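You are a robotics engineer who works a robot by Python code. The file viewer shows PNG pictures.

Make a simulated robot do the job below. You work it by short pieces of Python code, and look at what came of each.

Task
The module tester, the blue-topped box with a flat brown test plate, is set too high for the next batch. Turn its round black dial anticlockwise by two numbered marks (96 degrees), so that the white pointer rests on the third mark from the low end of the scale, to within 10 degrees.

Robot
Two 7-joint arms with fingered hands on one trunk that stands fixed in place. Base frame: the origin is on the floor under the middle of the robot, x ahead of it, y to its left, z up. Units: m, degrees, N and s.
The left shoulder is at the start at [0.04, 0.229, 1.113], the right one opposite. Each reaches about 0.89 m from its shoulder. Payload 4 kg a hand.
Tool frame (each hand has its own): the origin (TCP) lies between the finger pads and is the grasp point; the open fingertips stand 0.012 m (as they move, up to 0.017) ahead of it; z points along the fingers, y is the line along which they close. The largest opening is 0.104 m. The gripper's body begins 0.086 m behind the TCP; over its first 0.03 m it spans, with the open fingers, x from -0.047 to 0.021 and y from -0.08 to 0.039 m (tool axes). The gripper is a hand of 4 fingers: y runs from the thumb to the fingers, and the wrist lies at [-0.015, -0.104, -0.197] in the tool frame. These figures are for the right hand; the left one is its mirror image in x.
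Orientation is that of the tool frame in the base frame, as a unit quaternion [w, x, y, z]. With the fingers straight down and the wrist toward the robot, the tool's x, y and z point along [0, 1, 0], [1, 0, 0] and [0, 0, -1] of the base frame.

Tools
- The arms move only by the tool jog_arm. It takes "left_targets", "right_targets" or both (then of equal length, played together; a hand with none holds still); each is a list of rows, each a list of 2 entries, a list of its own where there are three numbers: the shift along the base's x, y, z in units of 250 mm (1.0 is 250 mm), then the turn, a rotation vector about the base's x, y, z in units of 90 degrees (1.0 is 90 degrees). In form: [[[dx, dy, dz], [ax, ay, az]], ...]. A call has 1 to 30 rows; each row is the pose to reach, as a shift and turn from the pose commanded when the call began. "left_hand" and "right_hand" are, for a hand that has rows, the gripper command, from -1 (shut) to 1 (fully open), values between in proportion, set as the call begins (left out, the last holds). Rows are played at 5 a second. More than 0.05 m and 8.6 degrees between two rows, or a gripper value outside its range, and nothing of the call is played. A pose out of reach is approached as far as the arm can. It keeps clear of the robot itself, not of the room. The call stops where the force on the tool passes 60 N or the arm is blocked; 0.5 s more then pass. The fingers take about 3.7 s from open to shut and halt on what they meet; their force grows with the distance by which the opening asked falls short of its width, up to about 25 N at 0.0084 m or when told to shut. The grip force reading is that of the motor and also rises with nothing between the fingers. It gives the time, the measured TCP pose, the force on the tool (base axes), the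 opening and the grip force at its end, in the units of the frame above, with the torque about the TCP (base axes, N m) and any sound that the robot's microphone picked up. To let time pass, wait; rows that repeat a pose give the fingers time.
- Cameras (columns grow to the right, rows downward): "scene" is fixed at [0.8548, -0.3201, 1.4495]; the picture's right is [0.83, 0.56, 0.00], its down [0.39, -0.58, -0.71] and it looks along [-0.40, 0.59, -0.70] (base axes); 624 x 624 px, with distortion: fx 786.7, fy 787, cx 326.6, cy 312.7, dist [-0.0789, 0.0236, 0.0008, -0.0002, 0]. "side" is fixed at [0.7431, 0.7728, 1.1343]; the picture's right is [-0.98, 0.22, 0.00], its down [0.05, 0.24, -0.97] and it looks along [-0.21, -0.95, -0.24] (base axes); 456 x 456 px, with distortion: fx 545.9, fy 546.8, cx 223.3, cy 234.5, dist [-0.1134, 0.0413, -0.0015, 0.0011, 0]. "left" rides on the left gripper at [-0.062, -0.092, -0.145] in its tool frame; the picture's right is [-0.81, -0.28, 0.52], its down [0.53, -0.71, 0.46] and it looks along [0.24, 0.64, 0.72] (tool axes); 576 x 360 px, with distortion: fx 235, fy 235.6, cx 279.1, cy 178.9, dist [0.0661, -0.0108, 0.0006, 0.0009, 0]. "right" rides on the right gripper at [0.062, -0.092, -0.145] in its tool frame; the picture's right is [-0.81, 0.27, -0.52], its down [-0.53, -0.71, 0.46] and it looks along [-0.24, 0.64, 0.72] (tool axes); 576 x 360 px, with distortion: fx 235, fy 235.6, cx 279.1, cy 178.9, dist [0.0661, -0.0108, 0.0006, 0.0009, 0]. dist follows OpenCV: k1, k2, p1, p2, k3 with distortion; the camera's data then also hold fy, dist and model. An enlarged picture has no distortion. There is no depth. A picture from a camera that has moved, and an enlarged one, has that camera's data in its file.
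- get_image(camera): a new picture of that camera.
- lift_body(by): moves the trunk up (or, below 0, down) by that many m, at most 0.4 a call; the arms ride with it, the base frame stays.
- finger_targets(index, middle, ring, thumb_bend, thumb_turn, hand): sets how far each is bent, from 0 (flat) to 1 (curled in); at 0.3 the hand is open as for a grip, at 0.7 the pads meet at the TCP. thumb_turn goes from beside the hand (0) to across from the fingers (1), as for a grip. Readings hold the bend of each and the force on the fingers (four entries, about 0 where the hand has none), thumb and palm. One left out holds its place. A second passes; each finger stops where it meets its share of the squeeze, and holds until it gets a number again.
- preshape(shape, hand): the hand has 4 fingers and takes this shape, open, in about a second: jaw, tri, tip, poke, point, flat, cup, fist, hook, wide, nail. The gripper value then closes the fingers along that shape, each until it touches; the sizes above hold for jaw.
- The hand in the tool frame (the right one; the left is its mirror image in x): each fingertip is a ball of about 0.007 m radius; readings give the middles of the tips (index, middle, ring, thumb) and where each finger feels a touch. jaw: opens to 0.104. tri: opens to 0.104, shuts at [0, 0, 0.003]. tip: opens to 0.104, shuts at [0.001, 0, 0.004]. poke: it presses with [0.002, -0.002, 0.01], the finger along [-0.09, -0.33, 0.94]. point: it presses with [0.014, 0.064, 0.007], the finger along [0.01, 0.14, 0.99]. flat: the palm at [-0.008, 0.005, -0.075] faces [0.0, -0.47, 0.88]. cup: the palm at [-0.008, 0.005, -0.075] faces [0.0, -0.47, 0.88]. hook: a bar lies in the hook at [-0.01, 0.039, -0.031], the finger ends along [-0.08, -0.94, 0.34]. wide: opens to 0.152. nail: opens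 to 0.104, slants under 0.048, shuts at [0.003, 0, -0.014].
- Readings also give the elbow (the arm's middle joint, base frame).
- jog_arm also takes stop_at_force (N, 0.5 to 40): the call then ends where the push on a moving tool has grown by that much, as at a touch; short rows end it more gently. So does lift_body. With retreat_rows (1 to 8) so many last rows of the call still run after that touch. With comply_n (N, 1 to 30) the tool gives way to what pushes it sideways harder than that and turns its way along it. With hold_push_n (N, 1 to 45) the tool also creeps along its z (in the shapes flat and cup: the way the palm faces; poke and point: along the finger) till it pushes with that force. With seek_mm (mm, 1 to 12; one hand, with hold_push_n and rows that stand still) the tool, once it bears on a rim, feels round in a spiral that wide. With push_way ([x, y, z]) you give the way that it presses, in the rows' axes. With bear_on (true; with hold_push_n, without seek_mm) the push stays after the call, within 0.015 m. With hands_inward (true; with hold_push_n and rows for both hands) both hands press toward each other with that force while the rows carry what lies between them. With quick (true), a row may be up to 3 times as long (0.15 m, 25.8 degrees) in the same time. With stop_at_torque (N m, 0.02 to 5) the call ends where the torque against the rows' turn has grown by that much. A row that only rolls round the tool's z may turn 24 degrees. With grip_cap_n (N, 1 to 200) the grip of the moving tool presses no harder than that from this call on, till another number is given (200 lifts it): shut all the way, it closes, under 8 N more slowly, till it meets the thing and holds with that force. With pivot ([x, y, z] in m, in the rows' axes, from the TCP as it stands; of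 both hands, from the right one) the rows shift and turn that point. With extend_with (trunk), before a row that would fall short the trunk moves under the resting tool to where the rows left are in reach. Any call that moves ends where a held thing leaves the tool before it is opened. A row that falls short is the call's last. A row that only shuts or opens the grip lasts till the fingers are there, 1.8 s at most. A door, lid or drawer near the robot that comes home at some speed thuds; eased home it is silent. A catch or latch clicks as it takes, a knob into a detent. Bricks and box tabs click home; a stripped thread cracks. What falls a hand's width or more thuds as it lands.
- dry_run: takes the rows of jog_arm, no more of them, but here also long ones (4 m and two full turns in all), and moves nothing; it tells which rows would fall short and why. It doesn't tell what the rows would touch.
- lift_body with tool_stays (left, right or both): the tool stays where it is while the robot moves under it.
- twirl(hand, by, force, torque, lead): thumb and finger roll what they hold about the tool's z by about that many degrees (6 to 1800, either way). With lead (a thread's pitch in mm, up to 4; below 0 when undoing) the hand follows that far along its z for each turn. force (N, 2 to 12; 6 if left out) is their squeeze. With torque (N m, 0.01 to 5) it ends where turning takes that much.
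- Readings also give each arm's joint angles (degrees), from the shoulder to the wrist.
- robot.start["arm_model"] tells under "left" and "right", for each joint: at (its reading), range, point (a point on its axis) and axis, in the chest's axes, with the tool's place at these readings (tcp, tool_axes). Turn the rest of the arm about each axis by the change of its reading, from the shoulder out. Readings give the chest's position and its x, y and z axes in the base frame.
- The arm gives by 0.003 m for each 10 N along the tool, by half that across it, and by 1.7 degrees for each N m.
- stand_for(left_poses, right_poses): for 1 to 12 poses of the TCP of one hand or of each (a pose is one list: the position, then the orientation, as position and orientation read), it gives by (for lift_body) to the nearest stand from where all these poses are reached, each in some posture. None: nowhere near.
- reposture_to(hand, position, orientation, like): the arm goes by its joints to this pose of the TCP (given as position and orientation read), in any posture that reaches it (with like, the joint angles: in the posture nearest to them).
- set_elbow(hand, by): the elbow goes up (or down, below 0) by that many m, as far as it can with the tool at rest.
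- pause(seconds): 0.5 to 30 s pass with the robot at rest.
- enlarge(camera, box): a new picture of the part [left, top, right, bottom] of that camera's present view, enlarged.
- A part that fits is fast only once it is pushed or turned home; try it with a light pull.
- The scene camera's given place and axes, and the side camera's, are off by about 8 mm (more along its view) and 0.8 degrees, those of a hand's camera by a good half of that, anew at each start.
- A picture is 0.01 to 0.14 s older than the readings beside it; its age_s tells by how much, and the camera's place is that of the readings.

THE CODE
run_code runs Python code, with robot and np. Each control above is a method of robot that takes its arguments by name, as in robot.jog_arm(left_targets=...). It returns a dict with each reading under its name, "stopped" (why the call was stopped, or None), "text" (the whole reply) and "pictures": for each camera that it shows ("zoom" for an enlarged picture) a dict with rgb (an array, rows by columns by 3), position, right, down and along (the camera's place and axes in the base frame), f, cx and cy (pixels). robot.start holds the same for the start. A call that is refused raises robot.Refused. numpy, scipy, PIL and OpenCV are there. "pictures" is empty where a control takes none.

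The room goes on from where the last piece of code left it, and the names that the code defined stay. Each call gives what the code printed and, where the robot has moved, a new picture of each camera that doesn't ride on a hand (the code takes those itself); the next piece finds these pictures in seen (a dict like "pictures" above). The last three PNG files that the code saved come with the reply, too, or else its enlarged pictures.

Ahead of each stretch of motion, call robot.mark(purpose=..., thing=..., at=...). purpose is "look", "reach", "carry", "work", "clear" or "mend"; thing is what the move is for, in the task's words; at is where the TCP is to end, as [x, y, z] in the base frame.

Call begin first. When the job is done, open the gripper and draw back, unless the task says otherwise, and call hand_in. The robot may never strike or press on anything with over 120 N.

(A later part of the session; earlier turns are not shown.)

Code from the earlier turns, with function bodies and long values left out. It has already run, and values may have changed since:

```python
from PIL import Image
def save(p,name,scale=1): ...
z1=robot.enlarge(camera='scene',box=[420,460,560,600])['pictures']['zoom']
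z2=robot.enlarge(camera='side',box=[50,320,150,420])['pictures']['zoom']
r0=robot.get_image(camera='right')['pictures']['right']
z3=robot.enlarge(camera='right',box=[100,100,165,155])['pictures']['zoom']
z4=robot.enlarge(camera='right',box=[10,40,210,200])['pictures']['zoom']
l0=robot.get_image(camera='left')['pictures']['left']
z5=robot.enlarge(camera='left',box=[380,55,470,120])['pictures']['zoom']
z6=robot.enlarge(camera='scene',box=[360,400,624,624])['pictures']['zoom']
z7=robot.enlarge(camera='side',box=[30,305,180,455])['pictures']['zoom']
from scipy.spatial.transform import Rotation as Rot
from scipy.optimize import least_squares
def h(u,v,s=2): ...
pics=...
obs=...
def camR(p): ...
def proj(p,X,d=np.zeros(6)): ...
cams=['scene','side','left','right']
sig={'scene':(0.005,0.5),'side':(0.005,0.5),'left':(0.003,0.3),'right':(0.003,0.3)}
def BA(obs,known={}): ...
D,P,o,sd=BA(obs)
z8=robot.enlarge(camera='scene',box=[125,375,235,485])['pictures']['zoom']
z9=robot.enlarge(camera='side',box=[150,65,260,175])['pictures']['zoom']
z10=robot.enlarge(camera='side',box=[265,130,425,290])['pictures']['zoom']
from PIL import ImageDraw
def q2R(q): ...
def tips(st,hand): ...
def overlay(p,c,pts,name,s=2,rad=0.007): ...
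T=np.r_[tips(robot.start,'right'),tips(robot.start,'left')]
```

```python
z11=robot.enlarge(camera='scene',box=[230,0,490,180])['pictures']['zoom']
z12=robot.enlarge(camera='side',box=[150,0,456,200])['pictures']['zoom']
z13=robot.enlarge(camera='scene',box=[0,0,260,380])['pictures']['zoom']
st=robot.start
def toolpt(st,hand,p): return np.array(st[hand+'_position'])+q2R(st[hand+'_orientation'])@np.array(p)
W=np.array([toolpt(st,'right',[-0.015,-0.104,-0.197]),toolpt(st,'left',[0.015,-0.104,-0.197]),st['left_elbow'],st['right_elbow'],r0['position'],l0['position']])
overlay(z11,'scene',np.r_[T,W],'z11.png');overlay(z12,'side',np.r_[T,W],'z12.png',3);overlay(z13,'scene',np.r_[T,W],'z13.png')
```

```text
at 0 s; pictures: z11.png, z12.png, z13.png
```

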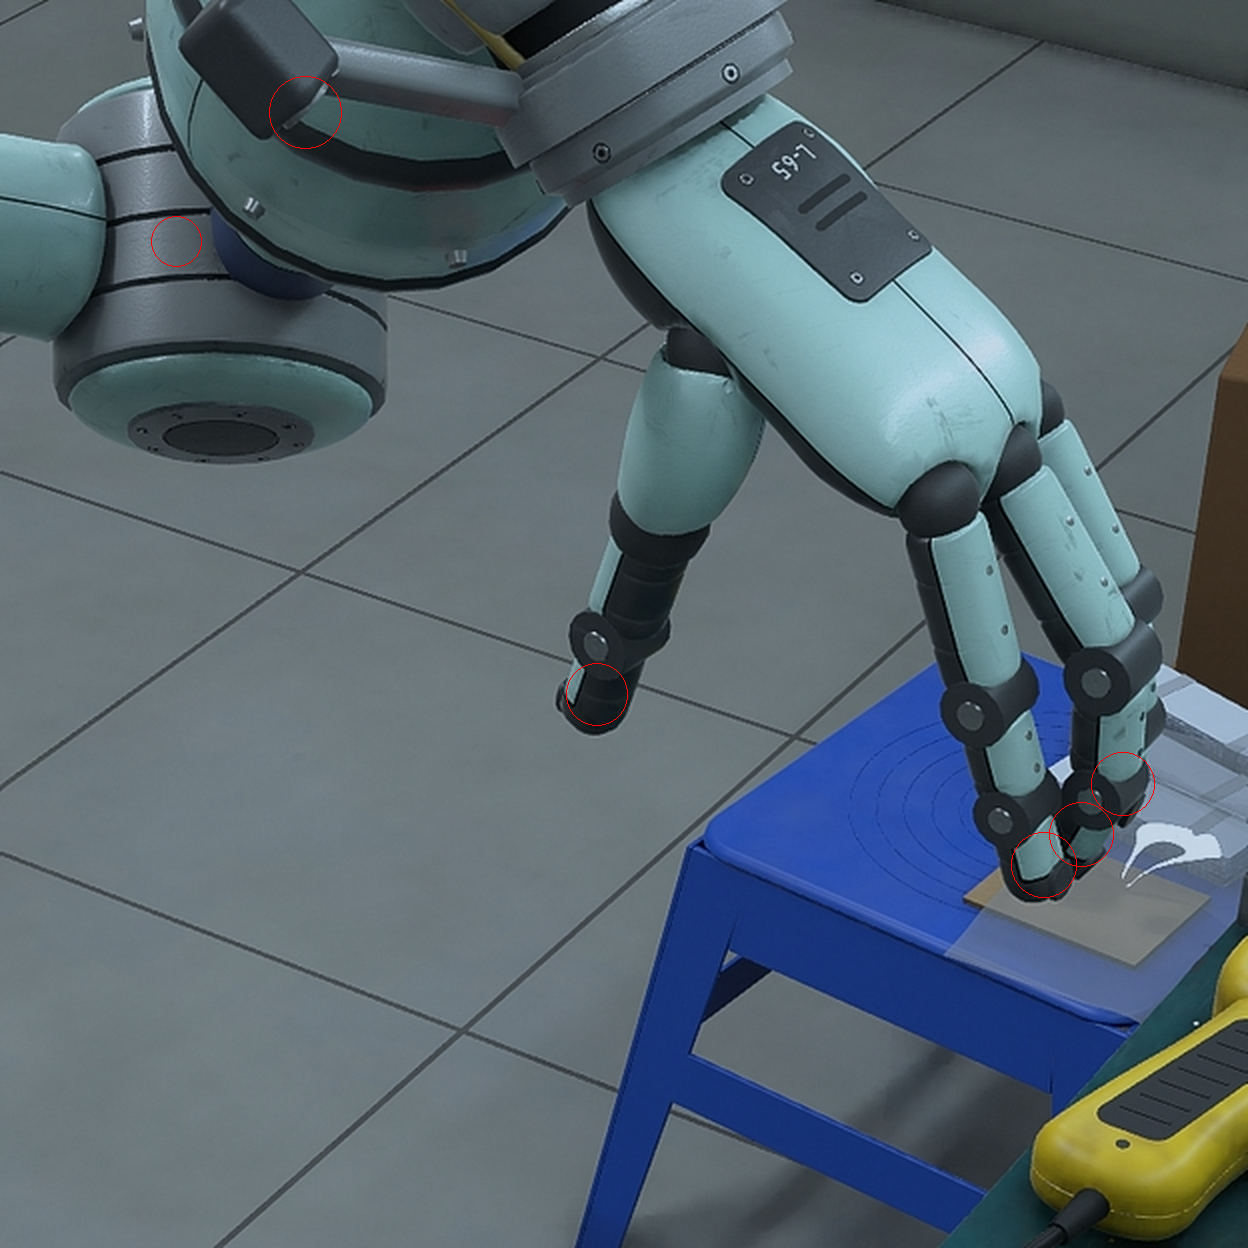

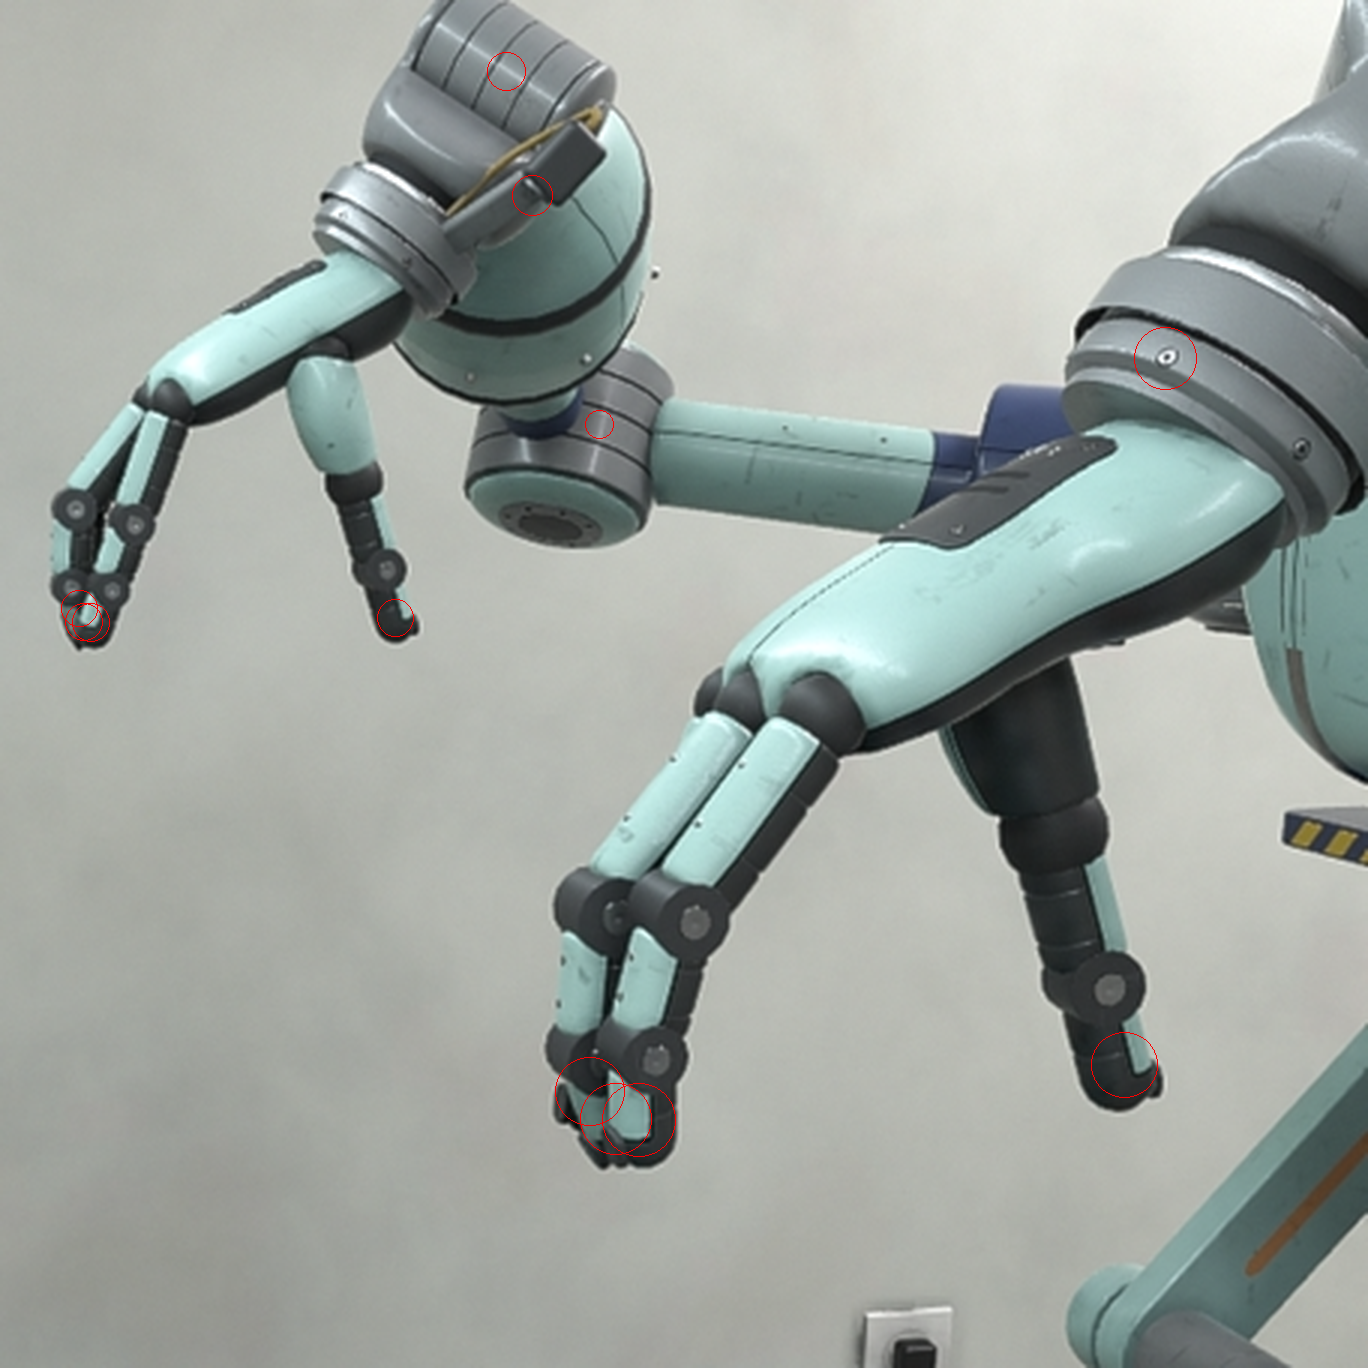

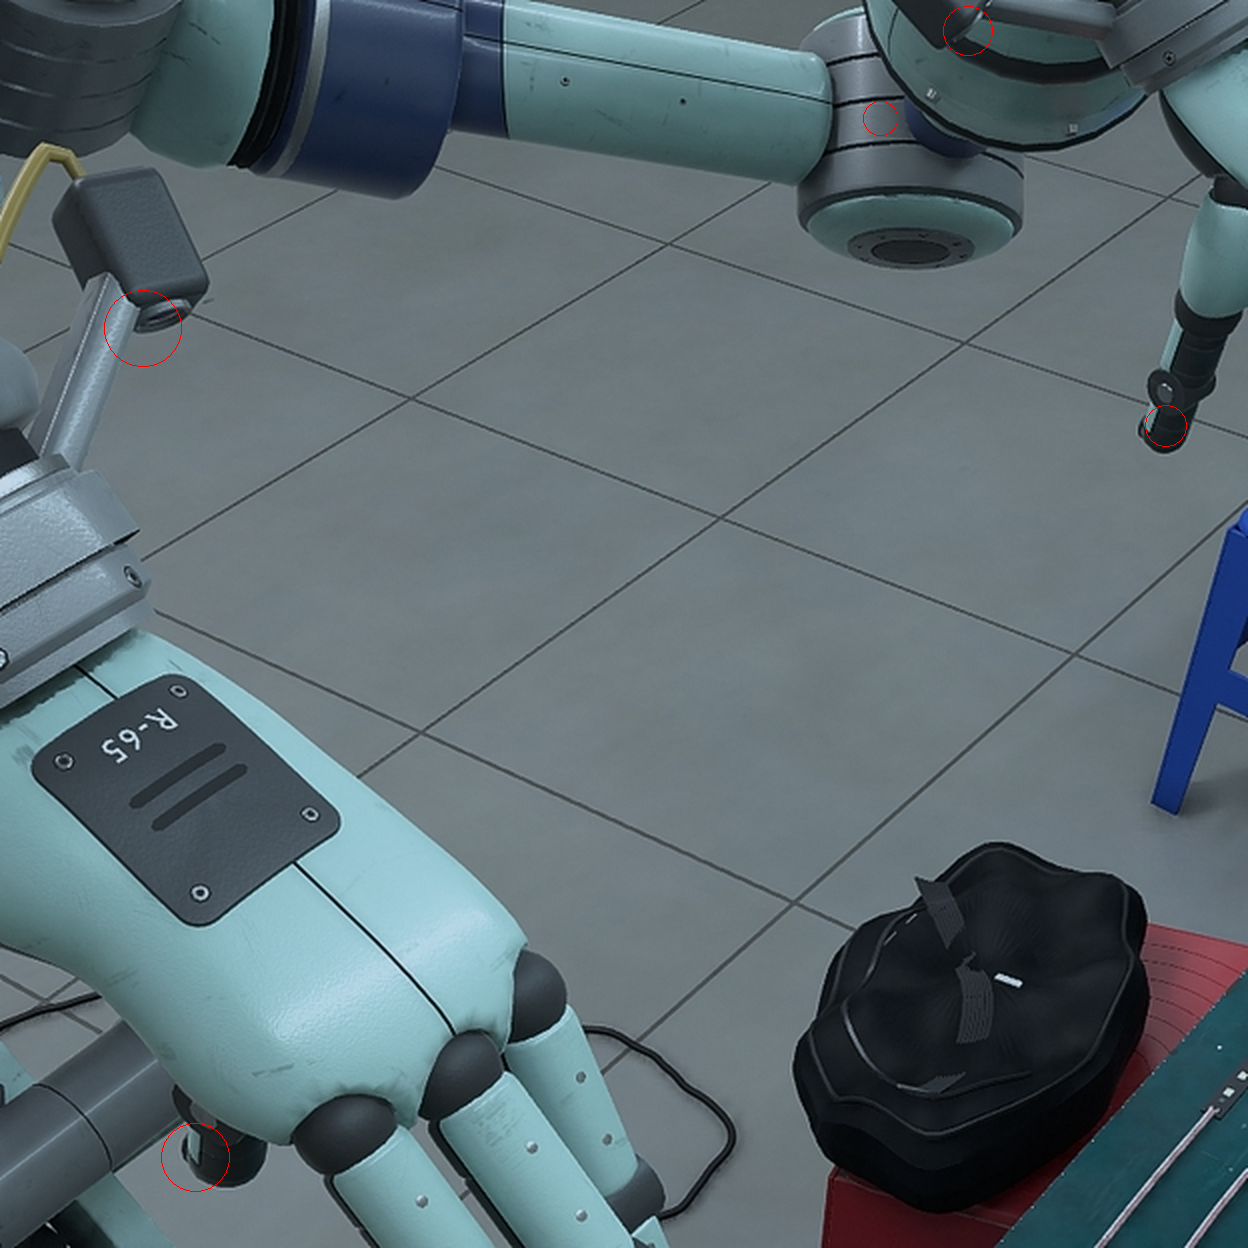

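```python
pics.update(z8=(z8,'scene',2),z9=(z9,'side',2),z10=(z10,'side',2),z11=(z11,'scene',2),z13=(z13,'scene',2))
obs.update(rth=dict(z9=(740,596),z13=(222,1153)),rix=dict(z9=(173,606)),lth=dict(z10=(789,629),z11=(594,703)),lring=dict(z10=(176,702)),lix=dict(z11=(1037,870)),rring=dict(z8=(492,925)))
known=dict(rth=(T[3],0.0015),rix=(T[0],0.0015),lth=(T[7],0.0015),lring=(T[6],0.0015),lix=(T[4],0.0015),rring=(T[2],0.0015))
D,P,o,sd=BA(obs,known)
print(np.sqrt(np.mean(o.fun**2)))
for c in D: print(c,D[c][:3],np.degrees(D[c][3:]))
for n in P: print(n,P[n],sd[n], (P[n]-known[n][0]) if n in known else '')
import cv2
def ray(p,uv,d=np.zeros(6)):
    R=camR(p); R2=R@Rot.from_rotvec(d[3:]).as_matrix(); c=np.array(p['position'])+R@d[:3]
    if 'dist' in p:
        K=np.array([[p['f'],0,p['cx']],[0,p['fy'],p['cy']],[0,0,1]]);x,y=cv2.undistortPoints(np.array([[uv]],float),K,np.array(p['dist'],float))[0,0]
    else: x,y=(uv[0]-p['cx'])/p['f'],(uv[1]-p['cy'])/p['f']
    v=R2@np.array([x,y,1]);return c,v/np.linalg.norm(v)
def hit(p,uv,d,ax,val):
    c,v=ray(p,uv,d);return c+v*(val-c[ax])/v[ax]
s0=robot.start['pictures']['scene']
for n,uv in dict(corner=(122,580),edge=(385,290),mod=(380,325),gun=(460,225),wire=(326,391)).items(): print(n,hit(s0,uv,D['scene'],2,P['A'][2]-0.007))
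print('plate bottom',hit(z7,h(828,775),D['side'],1,P['E'][1]))
for uv in [(209,170),(209,251),(196,210),(223,210),(168,196),(168,231)]: print(hit(z2,uv,D['side'],1,P['knob'][1]))
print('box top',hit(z7,h(315,412),D['side'],1,0.205))
```

```text
0.46902467778226026
scene [ 0.0026  0.0003 -0.0075] [0.8564 0.4824 0.1834]
side [ 0.0028 -0.0032 -0.0046] [ 0.0486  0.0543 -0.3281]
left [-0.0009 -0.0005 -0.0031] [0.3597 0.087  0.0645]
right [0.0038 0.002  0.0002] [-0.1739  0.38    0.191 ]
A [0.7578 0.0905 0.7602] [0.0015 0.0015 0.0014] 
B [0.7579 0.0415 0.7603] [0.0015 0.0015 0.0014] 
C [0.7085 0.0415 0.7603] [0.0015 0.0014 0.0014] 
D [0.7086 0.0907 0.7602] [0.0014 0.0014 0.0013] 
plus [0.7463 0.0336 0.7603] [0.0015 0.0015 0.0014] 
minus [0.7239 0.0337 0.7604] [0.0015 0.0014 0.0014] 
E [0.6843 0.2183 0.7594] [0.0014 0.0015 0.0014] 
F [0.6847 0.0221 0.7591] [0.0015 0.0014 0.0014] 
G [0.7766 0.0224 0.7593] [0.0016 0.0015 0.0015] 
H [0.7766 0.2183 0.76  ] [0.0016 0.0016 0.0015] 
knob [0.7651 0.1027 0.7917] [0.0014 0.0014 0.0014] 
p_in [0.7613 0.1016 0.7918] [0.0015 0.0014 0.0014] 
p_out [0.7616 0.0922 0.7943] [0.0015 0.0014 0.0014] 
t3 [0.7777 0.1177 0.7964] [0.0015 0.0014 0.0014] 
t6 [0.7778 0.1091 0.8058] [0.0015 0.0014 0.0014] 
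t9 [0.778  0.0961 0.8055] [0.0015 0.0014 0.0014] 
t12 [0.7781 0.0874 0.7956] [0.0015 0.0014 0.0014] 
n3 [0.7777 0.1221 0.7977] [0.0015 0.0014 0.0014] 
n6 [0.7779 0.1112 0.8098] [0.0015 0.0014 0.0014] 
n9 [0.7779 0.0945 0.8098] [0.0015 0.0014 0.0014] 
n12 [0.7777 0.0833 0.7976] [0.0015 0.0014 0.0014] 
dispTR [0.7774 0.1375 0.8056] [0.0015 0.0014 0.0014] 
dispBR [0.7773 0.1374 0.7866] [0.0015 0.0014 0.0015] 
faceBR [0.7778 0.041  0.7598] [0.0016 0.0015 0.0016] 
swI [0.7724 0.059  0.7948] [0.0015 0.0014 0.0014] 
rth [ 0.5152 -0.1179  1.0756] [0.0009 0.0011 0.0009] [0.0006 0.0008 0.    ]
rix [ 0.6319 -0.1133  1.0751] [0.0009 0.0015 0.0009] [-0.0005  0.0001 -0.0005]
lth [0.4669 0.3327 1.0096] [0.0009 0.0012 0.0009] [-0.0001 -0.0012 -0.0004]
lring [0.5861 0.3626 1.0122] [0.001  0.0014 0.001 ] [-0.0001  0.0002 -0.0004]
lix [0.5837 0.3279 1.0087] [0.001  0.0013 0.0011] [-0.0008 -0.0006 -0.0004]
rring [ 0.6339 -0.1451  1.0787] [0.0011 0.0012 0.0013] [0.0011 0.0018 0.0001]
corner [ 0.4975 -0.1256  0.7532]
edge [0.4974 0.3748 0.7532]
mod [0.5257 0.3135 0.7532]
gun [0.5173 0.5603 0.7532]
wire [0.5291 0.1832 0.7532]
plate bottom [0.6839 0.2183 0.7528]
[0.7646 0.1027 0.8048]
[0.7659 0.1027 0.7781]
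[0.769  0.1027 0.7921]
[0.7611 0.1027 0.7912]
[0.7769 0.1027 0.7975]
[0.7775 0.1027 0.7861]
box top [0.7793 0.205  0.8369]
at 0 s; pictures: none, as the robot has not moved
```

```python
K=np.array([0.765,0.1027,0.7915])
def R2q(R):
    q=Rot.from_matrix(R).as_quat();return [q[3],q[0],q[1],q[2]]
def Rx(a): return Rot.from_rotvec([np.radians(a),0,0]).as_matrix()
def gripR(al,phi,ysign=1,beta=0):
    a=np.radians(al);z=np.array([np.cos(a),0,-np.sin(a)]);y=np.array([0,ysign,0.]);x=np.cross(y,z)
    return Rx(-phi)@Rot.from_rotvec([0,0,np.radians(beta)]).as_matrix()@np.array([x,y,z]).T
def pose(al,phi,hand='left',ysign=1,beta=0):
    R=gripR(al,phi,ysign,beta);off=np.array([-0.001 if hand=='left' else 0.001,0,0.004])
    return K-R@off,R
for hand,ys,rng in [('left',1,(-30,66)),('left',1,(-20,76)),('right',-1,(-66,30)),('left',-1,(-70,26)),('right',1,(-26,70))]:
  for al in (25,35,45,55):
    ps=[pose(al,ph,hand,ys) for ph in np.linspace(*rng,5)]
    r=robot.stand_for(**{hand+'_poses':[list(map(float,list(p)+R2q(R))) for p,R in ps]})
    w=np.array([0.015 if hand=='left' else -0.015,-0.104,-0.197])
    print(hand,ys,rng,al,r['text'][:150].replace('\n',' | '),ps[0][0]+ps[0][1]@w,ps[-1][0]+ps[-1][1]@w)
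```

```text
left 1 (-30, 66) 25 by: -0.2 [ 0.5761 -0.0226  0.8005] [0.5761 0.1248 0.9152]
left 1 (-30, 66) 35 by: -0.2 [ 0.5912 -0.0385  0.828 ] [0.5912 0.1537 0.9281]
left 1 (-30, 66) 45 by: None [ 0.6116 -0.0528  0.8528] [0.6116 0.1799 0.9397]
left 1 (-30, 66) 55 by: None [ 0.6366 -0.0651  0.8741] [0.6366 0.2024 0.9497]
left 1 (-20, 76) 25 by: -0.2 [ 0.5761 -0.0191  0.8221] [0.5761 0.1459 0.9095]
left 1 (-20, 76) 35 by: -0.2 [ 0.5912 -0.03    0.8519] [0.5912 0.1767 0.9171]
left 1 (-20, 76) 45 by: None [ 0.6116 -0.0398  0.8789] [0.6116 0.2045 0.9241]
left 1 (-20, 76) 55 by: None [ 0.6366 -0.0482  0.902 ] [0.6366 0.2284 0.93  ]
right -1 (-66, 30) 25 by: None [0.5761 0.0806 0.9152] [0.5761 0.228  0.8005]
right -1 (-66, 30) 35 by: None [0.5912 0.0517 0.9281] [0.5912 0.2439 0.828 ]
right -1 (-66, 30) 45 by: None [0.6116 0.0255 0.9397] [0.6116 0.2582 0.8528]
right -1 (-66, 30) 55 by: None [0.6366 0.003  0.9497] [0.6366 0.2705 0.8741]
left -1 (-70, 26) 25 by: -0.2 [0.5896 0.0448 0.9232] [0.5896 0.2398 0.8353]
left -1 (-70, 26) 35 by: -0.2 [0.6095 0.0176 0.9331] [0.6095 0.2525 0.8613]
left -1 (-70, 26) 45 by: None [ 0.6342 -0.0059  0.9417] [0.6342 0.2634 0.8838]
left -1 (-70, 26) 55 by: None [ 0.6628 -0.0251  0.9487] [0.6628 0.2724 0.9021]
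right 1 (-26, 70) 25 by: None [ 0.5896 -0.0344  0.8353] [0.5896 0.1606 0.9232]
right 1 (-26, 70) 35 by: None [ 0.6095 -0.0471  0.8613] [0.6095 0.1878 0.9331]
right 1 (-26, 70) 45 by: None [ 0.6342 -0.058   0.8838] [0.6342 0.2113 0.9417]
right 1 (-26, 70) 55 by: None [ 0.6628 -0.067   0.9021] [0.6628 0.2305 0.9487]
at 0 s; pictures: scene, side
```

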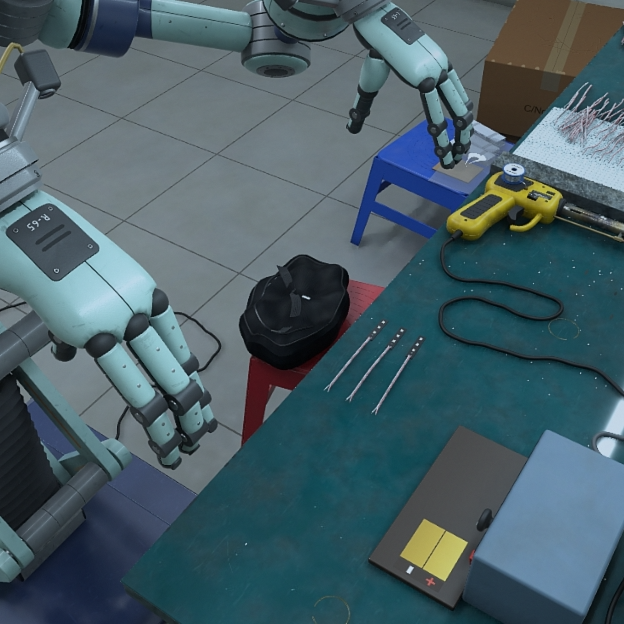

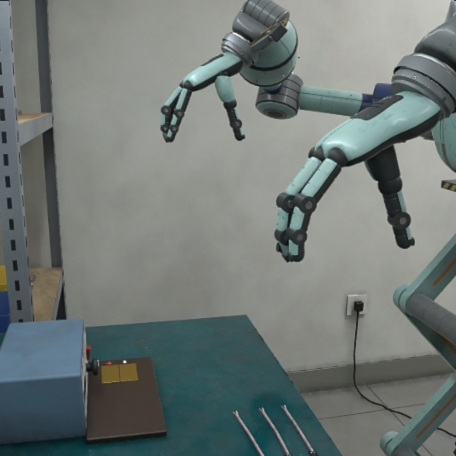

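```python
AM=robot.start['arm_model']['left']
Cp0=np.array(st['chest position']);Ca0=np.array(st['chest axes']).T
def fk(q,Cp=Cp0,Ca=Ca0):
    R=np.eye(3);t=np.zeros(3);pts=[]
    for i in range(7):
        p=np.array(AM['point'][i]);a=np.array(AM['axis'][i]);a=a/np.linalg.norm(a)
        pts.append(R@p+t)
        Ri=Rot.from_rotvec(a*np.radians(q[i]-AM['at'][i])).as_matrix()
        t=R@(p-Ri@p)+t;R=R@Ri
    return Cp+Ca@(R@np.array(AM['tcp'])+t),Ca@R@np.array(AM['tool_axes']).T,Cp+np.array(pts)@Ca.T
p,R,pts=fk(AM['at']);print(p,R,pts)
p,R,pts=fk(AM['at'],Cp0,Ca0.T);print(p,R,pts)
for al in (35,38,40,42):
  for rng in [(-30,66),(-25,71),(-20,76)]:
    ps=[pose(al,ph) for ph in np.linspace(*rng,5)]
    r=robot.stand_for(left_poses=[list(map(float,list(p)+R2q(R))) for p,R in ps]);print(al,rng,r['text'])
```

```text
[0.5125 0.3344 1.0185] [[ 0.0005  0.9999  0.012 ]
 [ 1.     -0.0006  0.0032]
 [ 0.0032  0.012  -0.9999]] [[0.0405 0.1575 1.1133]
 [0.0406 0.2285 1.1133]
 [0.0891 0.3106 1.0736]
 [0.2267 0.4966 0.9987]
 [0.3001 0.4622 1.0662]
 [0.4057 0.3488 1.2146]
 [0.4393 0.349  1.171 ]]
[0.5148 0.3346 1.0321] [[ 0.0001  0.9993  0.0392]
 [ 1.     -0.0002  0.0032]
 [ 0.0032  0.0392 -0.9993]] [[0.0405 0.1575 1.1139]
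 [0.0404 0.2285 1.1139]
 [0.0901 0.3106 1.0756]
 [0.2295 0.4966 1.0045]
 [0.3011 0.4624 1.074 ]
 [0.4026 0.349  1.2252]
 [0.4374 0.3492 1.1825]]
35 (-30, 66) by: -0.2
35 (-25, 71) by: -0.2
35 (-20, 76) by: -0.2
38 (-30, 66) by: -0.2
38 (-25, 71) by: -0.2
38 (-20, 76) by: -0.2
40 (-30, 66) by: -0.2
40 (-25, 71) by: -0.2
40 (-20, 76) by: -0.2
42 (-30, 66) by: None
42 (-25, 71) by: -0.2
42 (-20, 76) by: -0.2
at 0 s; pictures: scene, side
```

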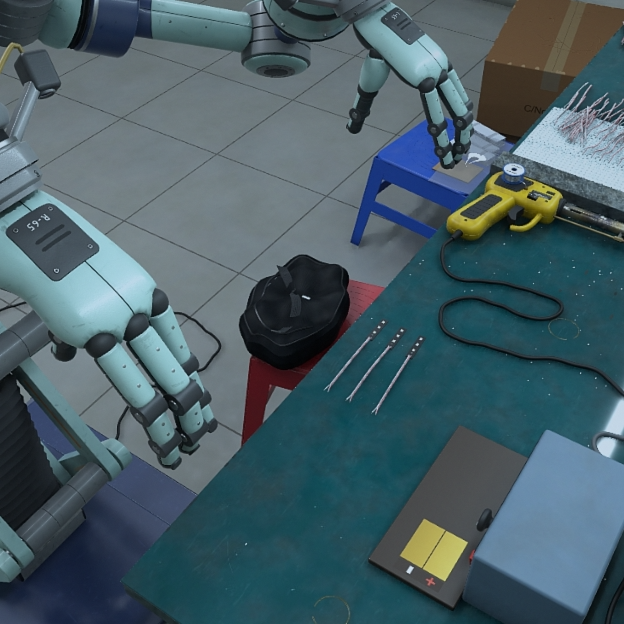

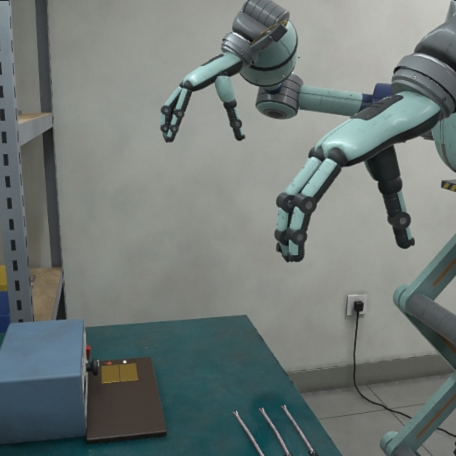

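```python
lo,hi=np.array(AM['range']).T
def ik(p,R,q0,Cp):
    def res(q):
        pp,RR,_=fk(q,Cp);return np.r_[(pp-p)*1000,Rot.from_matrix(RR@R.T).as_rotvec()*300,(q-q0)*0.02]
    o=least_squares(res,np.clip(q0,lo+1.1,hi-1.1),bounds=(lo+1,hi-1));return o.x,np.linalg.norm(o.fun[:6])
def interp(p0,R0,p1,R1,s): return p0+(p1-p0)*s,Rot.from_rotvec(Rot.from_matrix(R1@R0.T).as_rotvec()*s).as_matrix()@R0
for dz in (-0.1,-0.15,-0.2):
    Cp=Cp0+np.array([0.014,0,-0.006+dz]);q=np.array(AM['at'])
    p0=np.array(st['left_position'])+[0,0,dz];R0=q2R(st['left_orientation'])
    p1,R1=pose(38,-26)
    print('dz',dz,np.degrees(Rot.from_matrix(R1@R0.T).as_rotvec()))
    path=[interp(p0,R0,p1,R1,s) for s in np.linspace(0,1,21)]+[pose(38,ph) for ph in np.linspace(-20,70,16)]
    for i,(p,R) in enumerate(path):
        q,e=ik(p,R,q,Cp);pts=fk(q,Cp)[2]
        if i%4==0: print(i,np.round(q),round(e,1),'elbow',pts[3],'wrist',pts[5])
```

```text
dz -0.1 [-20.5313 -57.2652  70.3483]
0 [  51.   52.  -18.  116.   56. -105.   33.] 0.0 elbow [0.2428 0.4954 0.8936] wrist [0.4221 0.3484 1.1097]
4 [  48.   45.  -25.  120.   35. -100.   50.] 0.0 elbow [0.262  0.4621 0.859 ] wrist [0.4304 0.2847 1.0605]
8 [ 47.  35. -33. 117.  10. -98.  66.] 0.0 elbow [0.2846 0.4114 0.8249] wrist [0.4499 0.2108 1.0063]
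12 [ 47.  23. -42. 107. -13. -97.  83.] 0.0 elbow [0.306  0.3453 0.8005] wrist [0.4834 0.1295 0.9502]
16 [ 49.  10. -48.  86. -32. -95. 103.] 0.0 elbow [0.3269 0.265  0.7972] wrist [0.5324 0.0446 0.8956]
20 [ 57.  -8. -50.  49. -43. -93. 131.] 0.0 elbow [0.3486 0.1573 0.8396] wrist [ 0.5966 -0.0401  0.8456]
24 [ 54.  -6. -38.  61. -33. -92. 134.] 0.0 elbow [0.3449 0.1733 0.8276] wrist [ 0.5966 -0.0057  0.899 ]
28 [ 51.  -5. -26.  70. -21. -90. 137.] 0.0 elbow [0.337  0.1835 0.8129] wrist [0.5966 0.0474 0.9338]
32 [ 47.  -6. -13.  76.  -7. -86. 139.] 0.0 elbow [0.3264 0.1875 0.7974] wrist [0.5966 0.1101 0.944 ]
36 [ 44.  -7.  -0.  78.   8. -82. 140.] 0.0 elbow [0.3147 0.1855 0.7835] wrist [0.5966 0.1715 0.9278]
dz -0.15 [-20.5313 -57.2652  70.3483]
0 [  51.   52.  -18.  116.   56. -105.   33.] 0.0 elbow [0.2428 0.4954 0.8436] wrist [0.4221 0.3484 1.0597]
4 [  50.   45.  -25.  120.   36. -101.   50.] 0.0 elbow [0.2667 0.4613 0.8144] wrist [0.4304 0.2847 1.0205]
8 [  50.   35.  -33.  117.   12. -100.   66.] 0.0 elbow [0.2937 0.411  0.7866] wrist [0.4499 0.2108 0.9763]
12 [  50.   23.  -42.  107.  -11. -100.   82.] 0.0 elbow [0.3188 0.3464 0.7678] wrist [0.4834 0.1295 0.9302]
16 [ 53.  10. -48.  88. -29. -99. 101.] 0.0 elbow [0.3411 0.2682 0.7677] wrist [0.5324 0.0446 0.8856]
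20 [ 60.  -6. -50.  54. -40. -97. 126.] 0.0 elbow [0.3593 0.1664 0.806 ] wrist [ 0.5966 -0.0401  0.8457]
24 [ 58.  -6. -38.  64. -30. -96. 130.] 0.0 elbow [0.357  0.1758 0.7981] wrist [ 0.5966 -0.0057  0.899 ]
28 [ 55.  -6. -25.  71. -19. -95. 134.] 0.0 elbow [0.351  0.1821 0.7853] wrist [0.5966 0.0474 0.9338]
32 [ 52.  -6. -12.  77.  -7. -92. 138.] 0.0 elbow [0.3418 0.1832 0.7701] wrist [0.5966 0.1101 0.944 ]
36 [ 49.  -8.   1.  80.   6. -88. 140.] 0.0 elbow [0.3308 0.1784 0.7552] wrist [0.5966 0.1715 0.9278]
dz -0.2 [-20.5313 -57.2652  70.3483]
0 [  51.   52.  -18.  116.   56. -105.   33.] 0.0 elbow [0.2428 0.4954 0.7936] wrist [0.4221 0.3484 1.0097]
4 [  51.   44.  -25.  119.   37. -103.   49.] 0.0 elbow [0.2714 0.4603 0.7699] wrist [0.4304 0.2847 0.9805]
8 [  52.   35.  -33.  117.   14. -102.   65.] 0.0 elbow [0.3026 0.4101 0.7488] wrist [0.4499 0.2108 0.9463]
12 [  54.   23.  -42.  107.   -8. -102.   80.] 0.0 elbow [0.3312 0.3466 0.7365] wrist [0.4834 0.1295 0.9102]
16 [  58.   11.  -48.   89.  -26. -102.   98.] 0.0 elbow [0.3549 0.27   0.7409] wrist [0.5324 0.0446 0.8756]
20 [  65.   -6.  -51.   58.  -37. -100.  121.] 0.0 elbow [0.3705 0.1718 0.7785] wrist [ 0.5966 -0.0401  0.8457]
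24 [  63.   -6.  -38.   65.  -28. -100.  127.] 0.0 elbow [0.3694 0.1765 0.7738] wrist [ 0.5966 -0.0057  0.899 ]
28 [ 60.  -6. -25.  71. -18. -99. 132.] 0.0 elbow [0.3651 0.1804 0.7628] wrist [0.5966 0.0474 0.9338]
32 [ 57.  -7. -11.  77.  -7. -97. 137.] 0.0 elbow [0.3576 0.1798 0.7478] wrist [0.5966 0.1101 0.944 ]
36 [ 54.  -9.   2.  80.   5. -93. 140.] 0.0 elbow [0.3474 0.1732 0.7318] wrist [0.5966 0.1715 0.9278]
at 0 s; pictures: none, as the robot has not moved
```

```python
def rows_from(p0,R0,path): return [[list(map(float,(p-p0)/0.25)),list(map(float,Rot.from_matrix(R@R0.T).as_rotvec()/(np.pi/2)))] for p,R in path]
p0=np.array(st['left_position']);R0=q2R(st['left_orientation'])
for dz in (0.0,0.06,0.1,0.14,0.18):
  for al in (36,40):
    up=np.array([0,0,dz]);pg,Rg=pose(al,-26)
    path=[(pg+up-Rg[:,2]*0.06,Rg)]+[(pose(al,ph)[0]+up,pose(al,ph)[1]) for ph in np.linspace(-26,70,7)]
    r=robot.dry_run(left_targets=rows_from(p0,R0,path));print(dz,al,r['text'])
```

```text
0.0 36 left hand would fall short: row 2 (row 2: the arm is stretched; short by 0.007 m and 0.0 degrees; another posture of the arm reaches the last pose; with extend_with the robot looks for a place from which the rows are in reach)
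left fingertips at the last pose, as now bent (base frame): [[0.765, 0.128, 0.738], [0.756, 0.114, 0.732], [0.742, 0.104, 0.728], [0.76, 0.083, 0.847]]
0.0 40 left hand would fall short: row 2 (row 2: the arm is stretched; short by 0.014 m and 0.0 degrees; another posture of the arm reaches the last pose; with extend_with the robot looks for a place from which the rows are in reach)
left fingertips at the last pose, as now bent (base frame): [[0.765, 0.128, 0.738], [0.755, 0.115, 0.733], [0.741, 0.106, 0.728], [0.76, 0.084, 0.847]]
0.06 36 every row is in reach
left fingertips at the last pose, as now bent (base frame): [[0.765, 0.128, 0.798], [0.756, 0.114, 0.792], [0.742, 0.104, 0.788], [0.76, 0.083, 0.907]]
0.06 40 every row is in reach
left fingertips at the last pose, as now bent (base frame): [[0.765, 0.128, 0.798], [0.755, 0.115, 0.793], [0.741, 0.106, 0.788], [0.76, 0.084, 0.907]]
0.1 36 every row is in reach
left fingertips at the last pose, as now bent (base frame): [[0.765, 0.128, 0.838], [0.756, 0.114, 0.832], [0.742, 0.104, 0.828], [0.76, 0.083, 0.947]]
0.1 40 every row is in reach
left fingertips at the last pose, as now bent (base frame): [[0.765, 0.128, 0.838], [0.755, 0.115, 0.833], [0.741, 0.106, 0.828], [0.76, 0.084, 0.947]]
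0.14 36 every row is in reach
left fingertips at the last pose, as now bent (base frame): [[0.765, 0.128, 0.878], [0.756, 0.114, 0.872], [0.742, 0.104, 0.868], [0.76, 0.083, 0.987]]
0.14 40 every row is in reach
left fingertips at the last pose, as now bent (base frame): [[0.765, 0.128, 0.878], [0.755, 0.115, 0.873], [0.741, 0.106, 0.868], [0.76, 0.084, 0.987]]
0.18 36 every row is in reach
left fingertips at the last pose, as now bent (base frame): [[0.765, 0.128, 0.918], [0.756, 0.114, 0.912], [0.742, 0.104, 0.908], [0.76, 0.083, 1.027]]
0.18 40 every row is in reach
left fingertips at the last pose, as now bent (base frame): [[0.765, 0.128, 0.918], [0.755, 0.115, 0.913], [0.741, 0.106, 0.908], [0.76, 0.084, 1.027]]
at 0 s; pictures: scene, side
```

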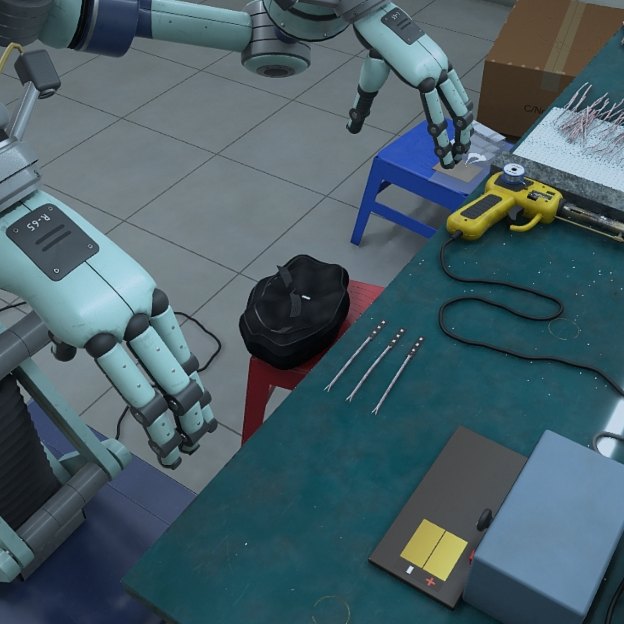

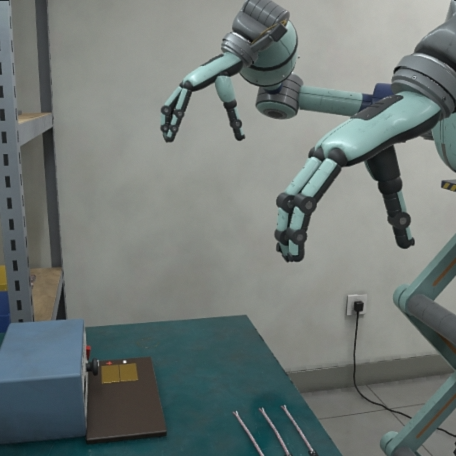

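```python
pg,Rg=pose(40,-28)
robot.mark(purpose='reach',thing='round black dial',at=[float(x) for x in pg])
r=robot.lift_body(by=-0.11);print(r['stopped'])
st=robot.preshape(shape='tip',hand='left');print(st['text'])
a=robot.enlarge(camera='side',box=[260,200,430,370])['pictures']['zoom']
b=robot.enlarge(camera='scene',box=[325,50,495,240])['pictures']['zoom']
overlay(a,'side',tips(st,'left'),'a.png');overlay(b,'scene',tips(st,'left'),'b.png')
st1=st;a1=a;b1=b
```

```text
None
t: 2.8
left_position: [0.5252, 0.3346, 0.903]
left_orientation: [-0.002, 0.707, 0.707, 0.0]
left_wrist_force: [-0.4, 0.0, -1.2]
left_moment: [0.01, 0.02, -0.01]
left_gripper_width: 0.0977
left_grasp_force: 0.1
left_shape: tip
left_bend: [0.31, 0.92, 0.93, 0.3, 0.97]
left_finger forces: [0.0, 0.1, 0.0, 0.1, 0.2, 0.0]
left_fingertips: [[-0.0001, 0.0582, 0.0021], [0.0094, -0.0034, -0.0465], [0.0256, -0.0072, -0.0515], [-0.0003, -0.0593, 0.0022]]
left_joint angles: [50.7, 52.5, -18.0, 116.8, 56.0, -104.3, 32.7]
left_elbow: [0.2249, 0.4946, 0.8922]
right_position: [0.5735, -0.1179, 0.9695]
right_orientation: [0.0, 0.707, 0.707, -0.002]
right_wrist_force: [0.3, 0.2, -0.4]
right_moment: [-0.02, 0.0, -0.01]
right_gripper_width: 0.1036
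right_grasp_force: 0.0
right_shape: jaw
right_bend: [0.3, 0.3, 0.3, 0.3, 0.97]
right_finger forces: [0.0, 0.0, 0.1, 0.0, 0.0, 0.1]
right_fingertips: [[0.0057, 0.0582, 0.0024], [-0.011, 0.0589, 0.0034], [-0.0278, 0.0586, -0.0006], [0.0004, -0.0596, 0.0025]]
right_joint angles: [95.0, 34.0, -67.6, 103.5, -115.6, 98.4, -117.8]
right_elbow: [0.3423, -0.3962, 1.0426]
trunk travel left (down, up): [-0.209, 0.298]
chest position: [0.014, 0.0002, 1.0052]
chest axes: [[0.9999, -0.0002, -0.0136], [0.0002, 1.0, 0.0], [0.0136, 0.0, 0.9999]]
at 4 s; pictures: scene, side, a.png, b.png
```

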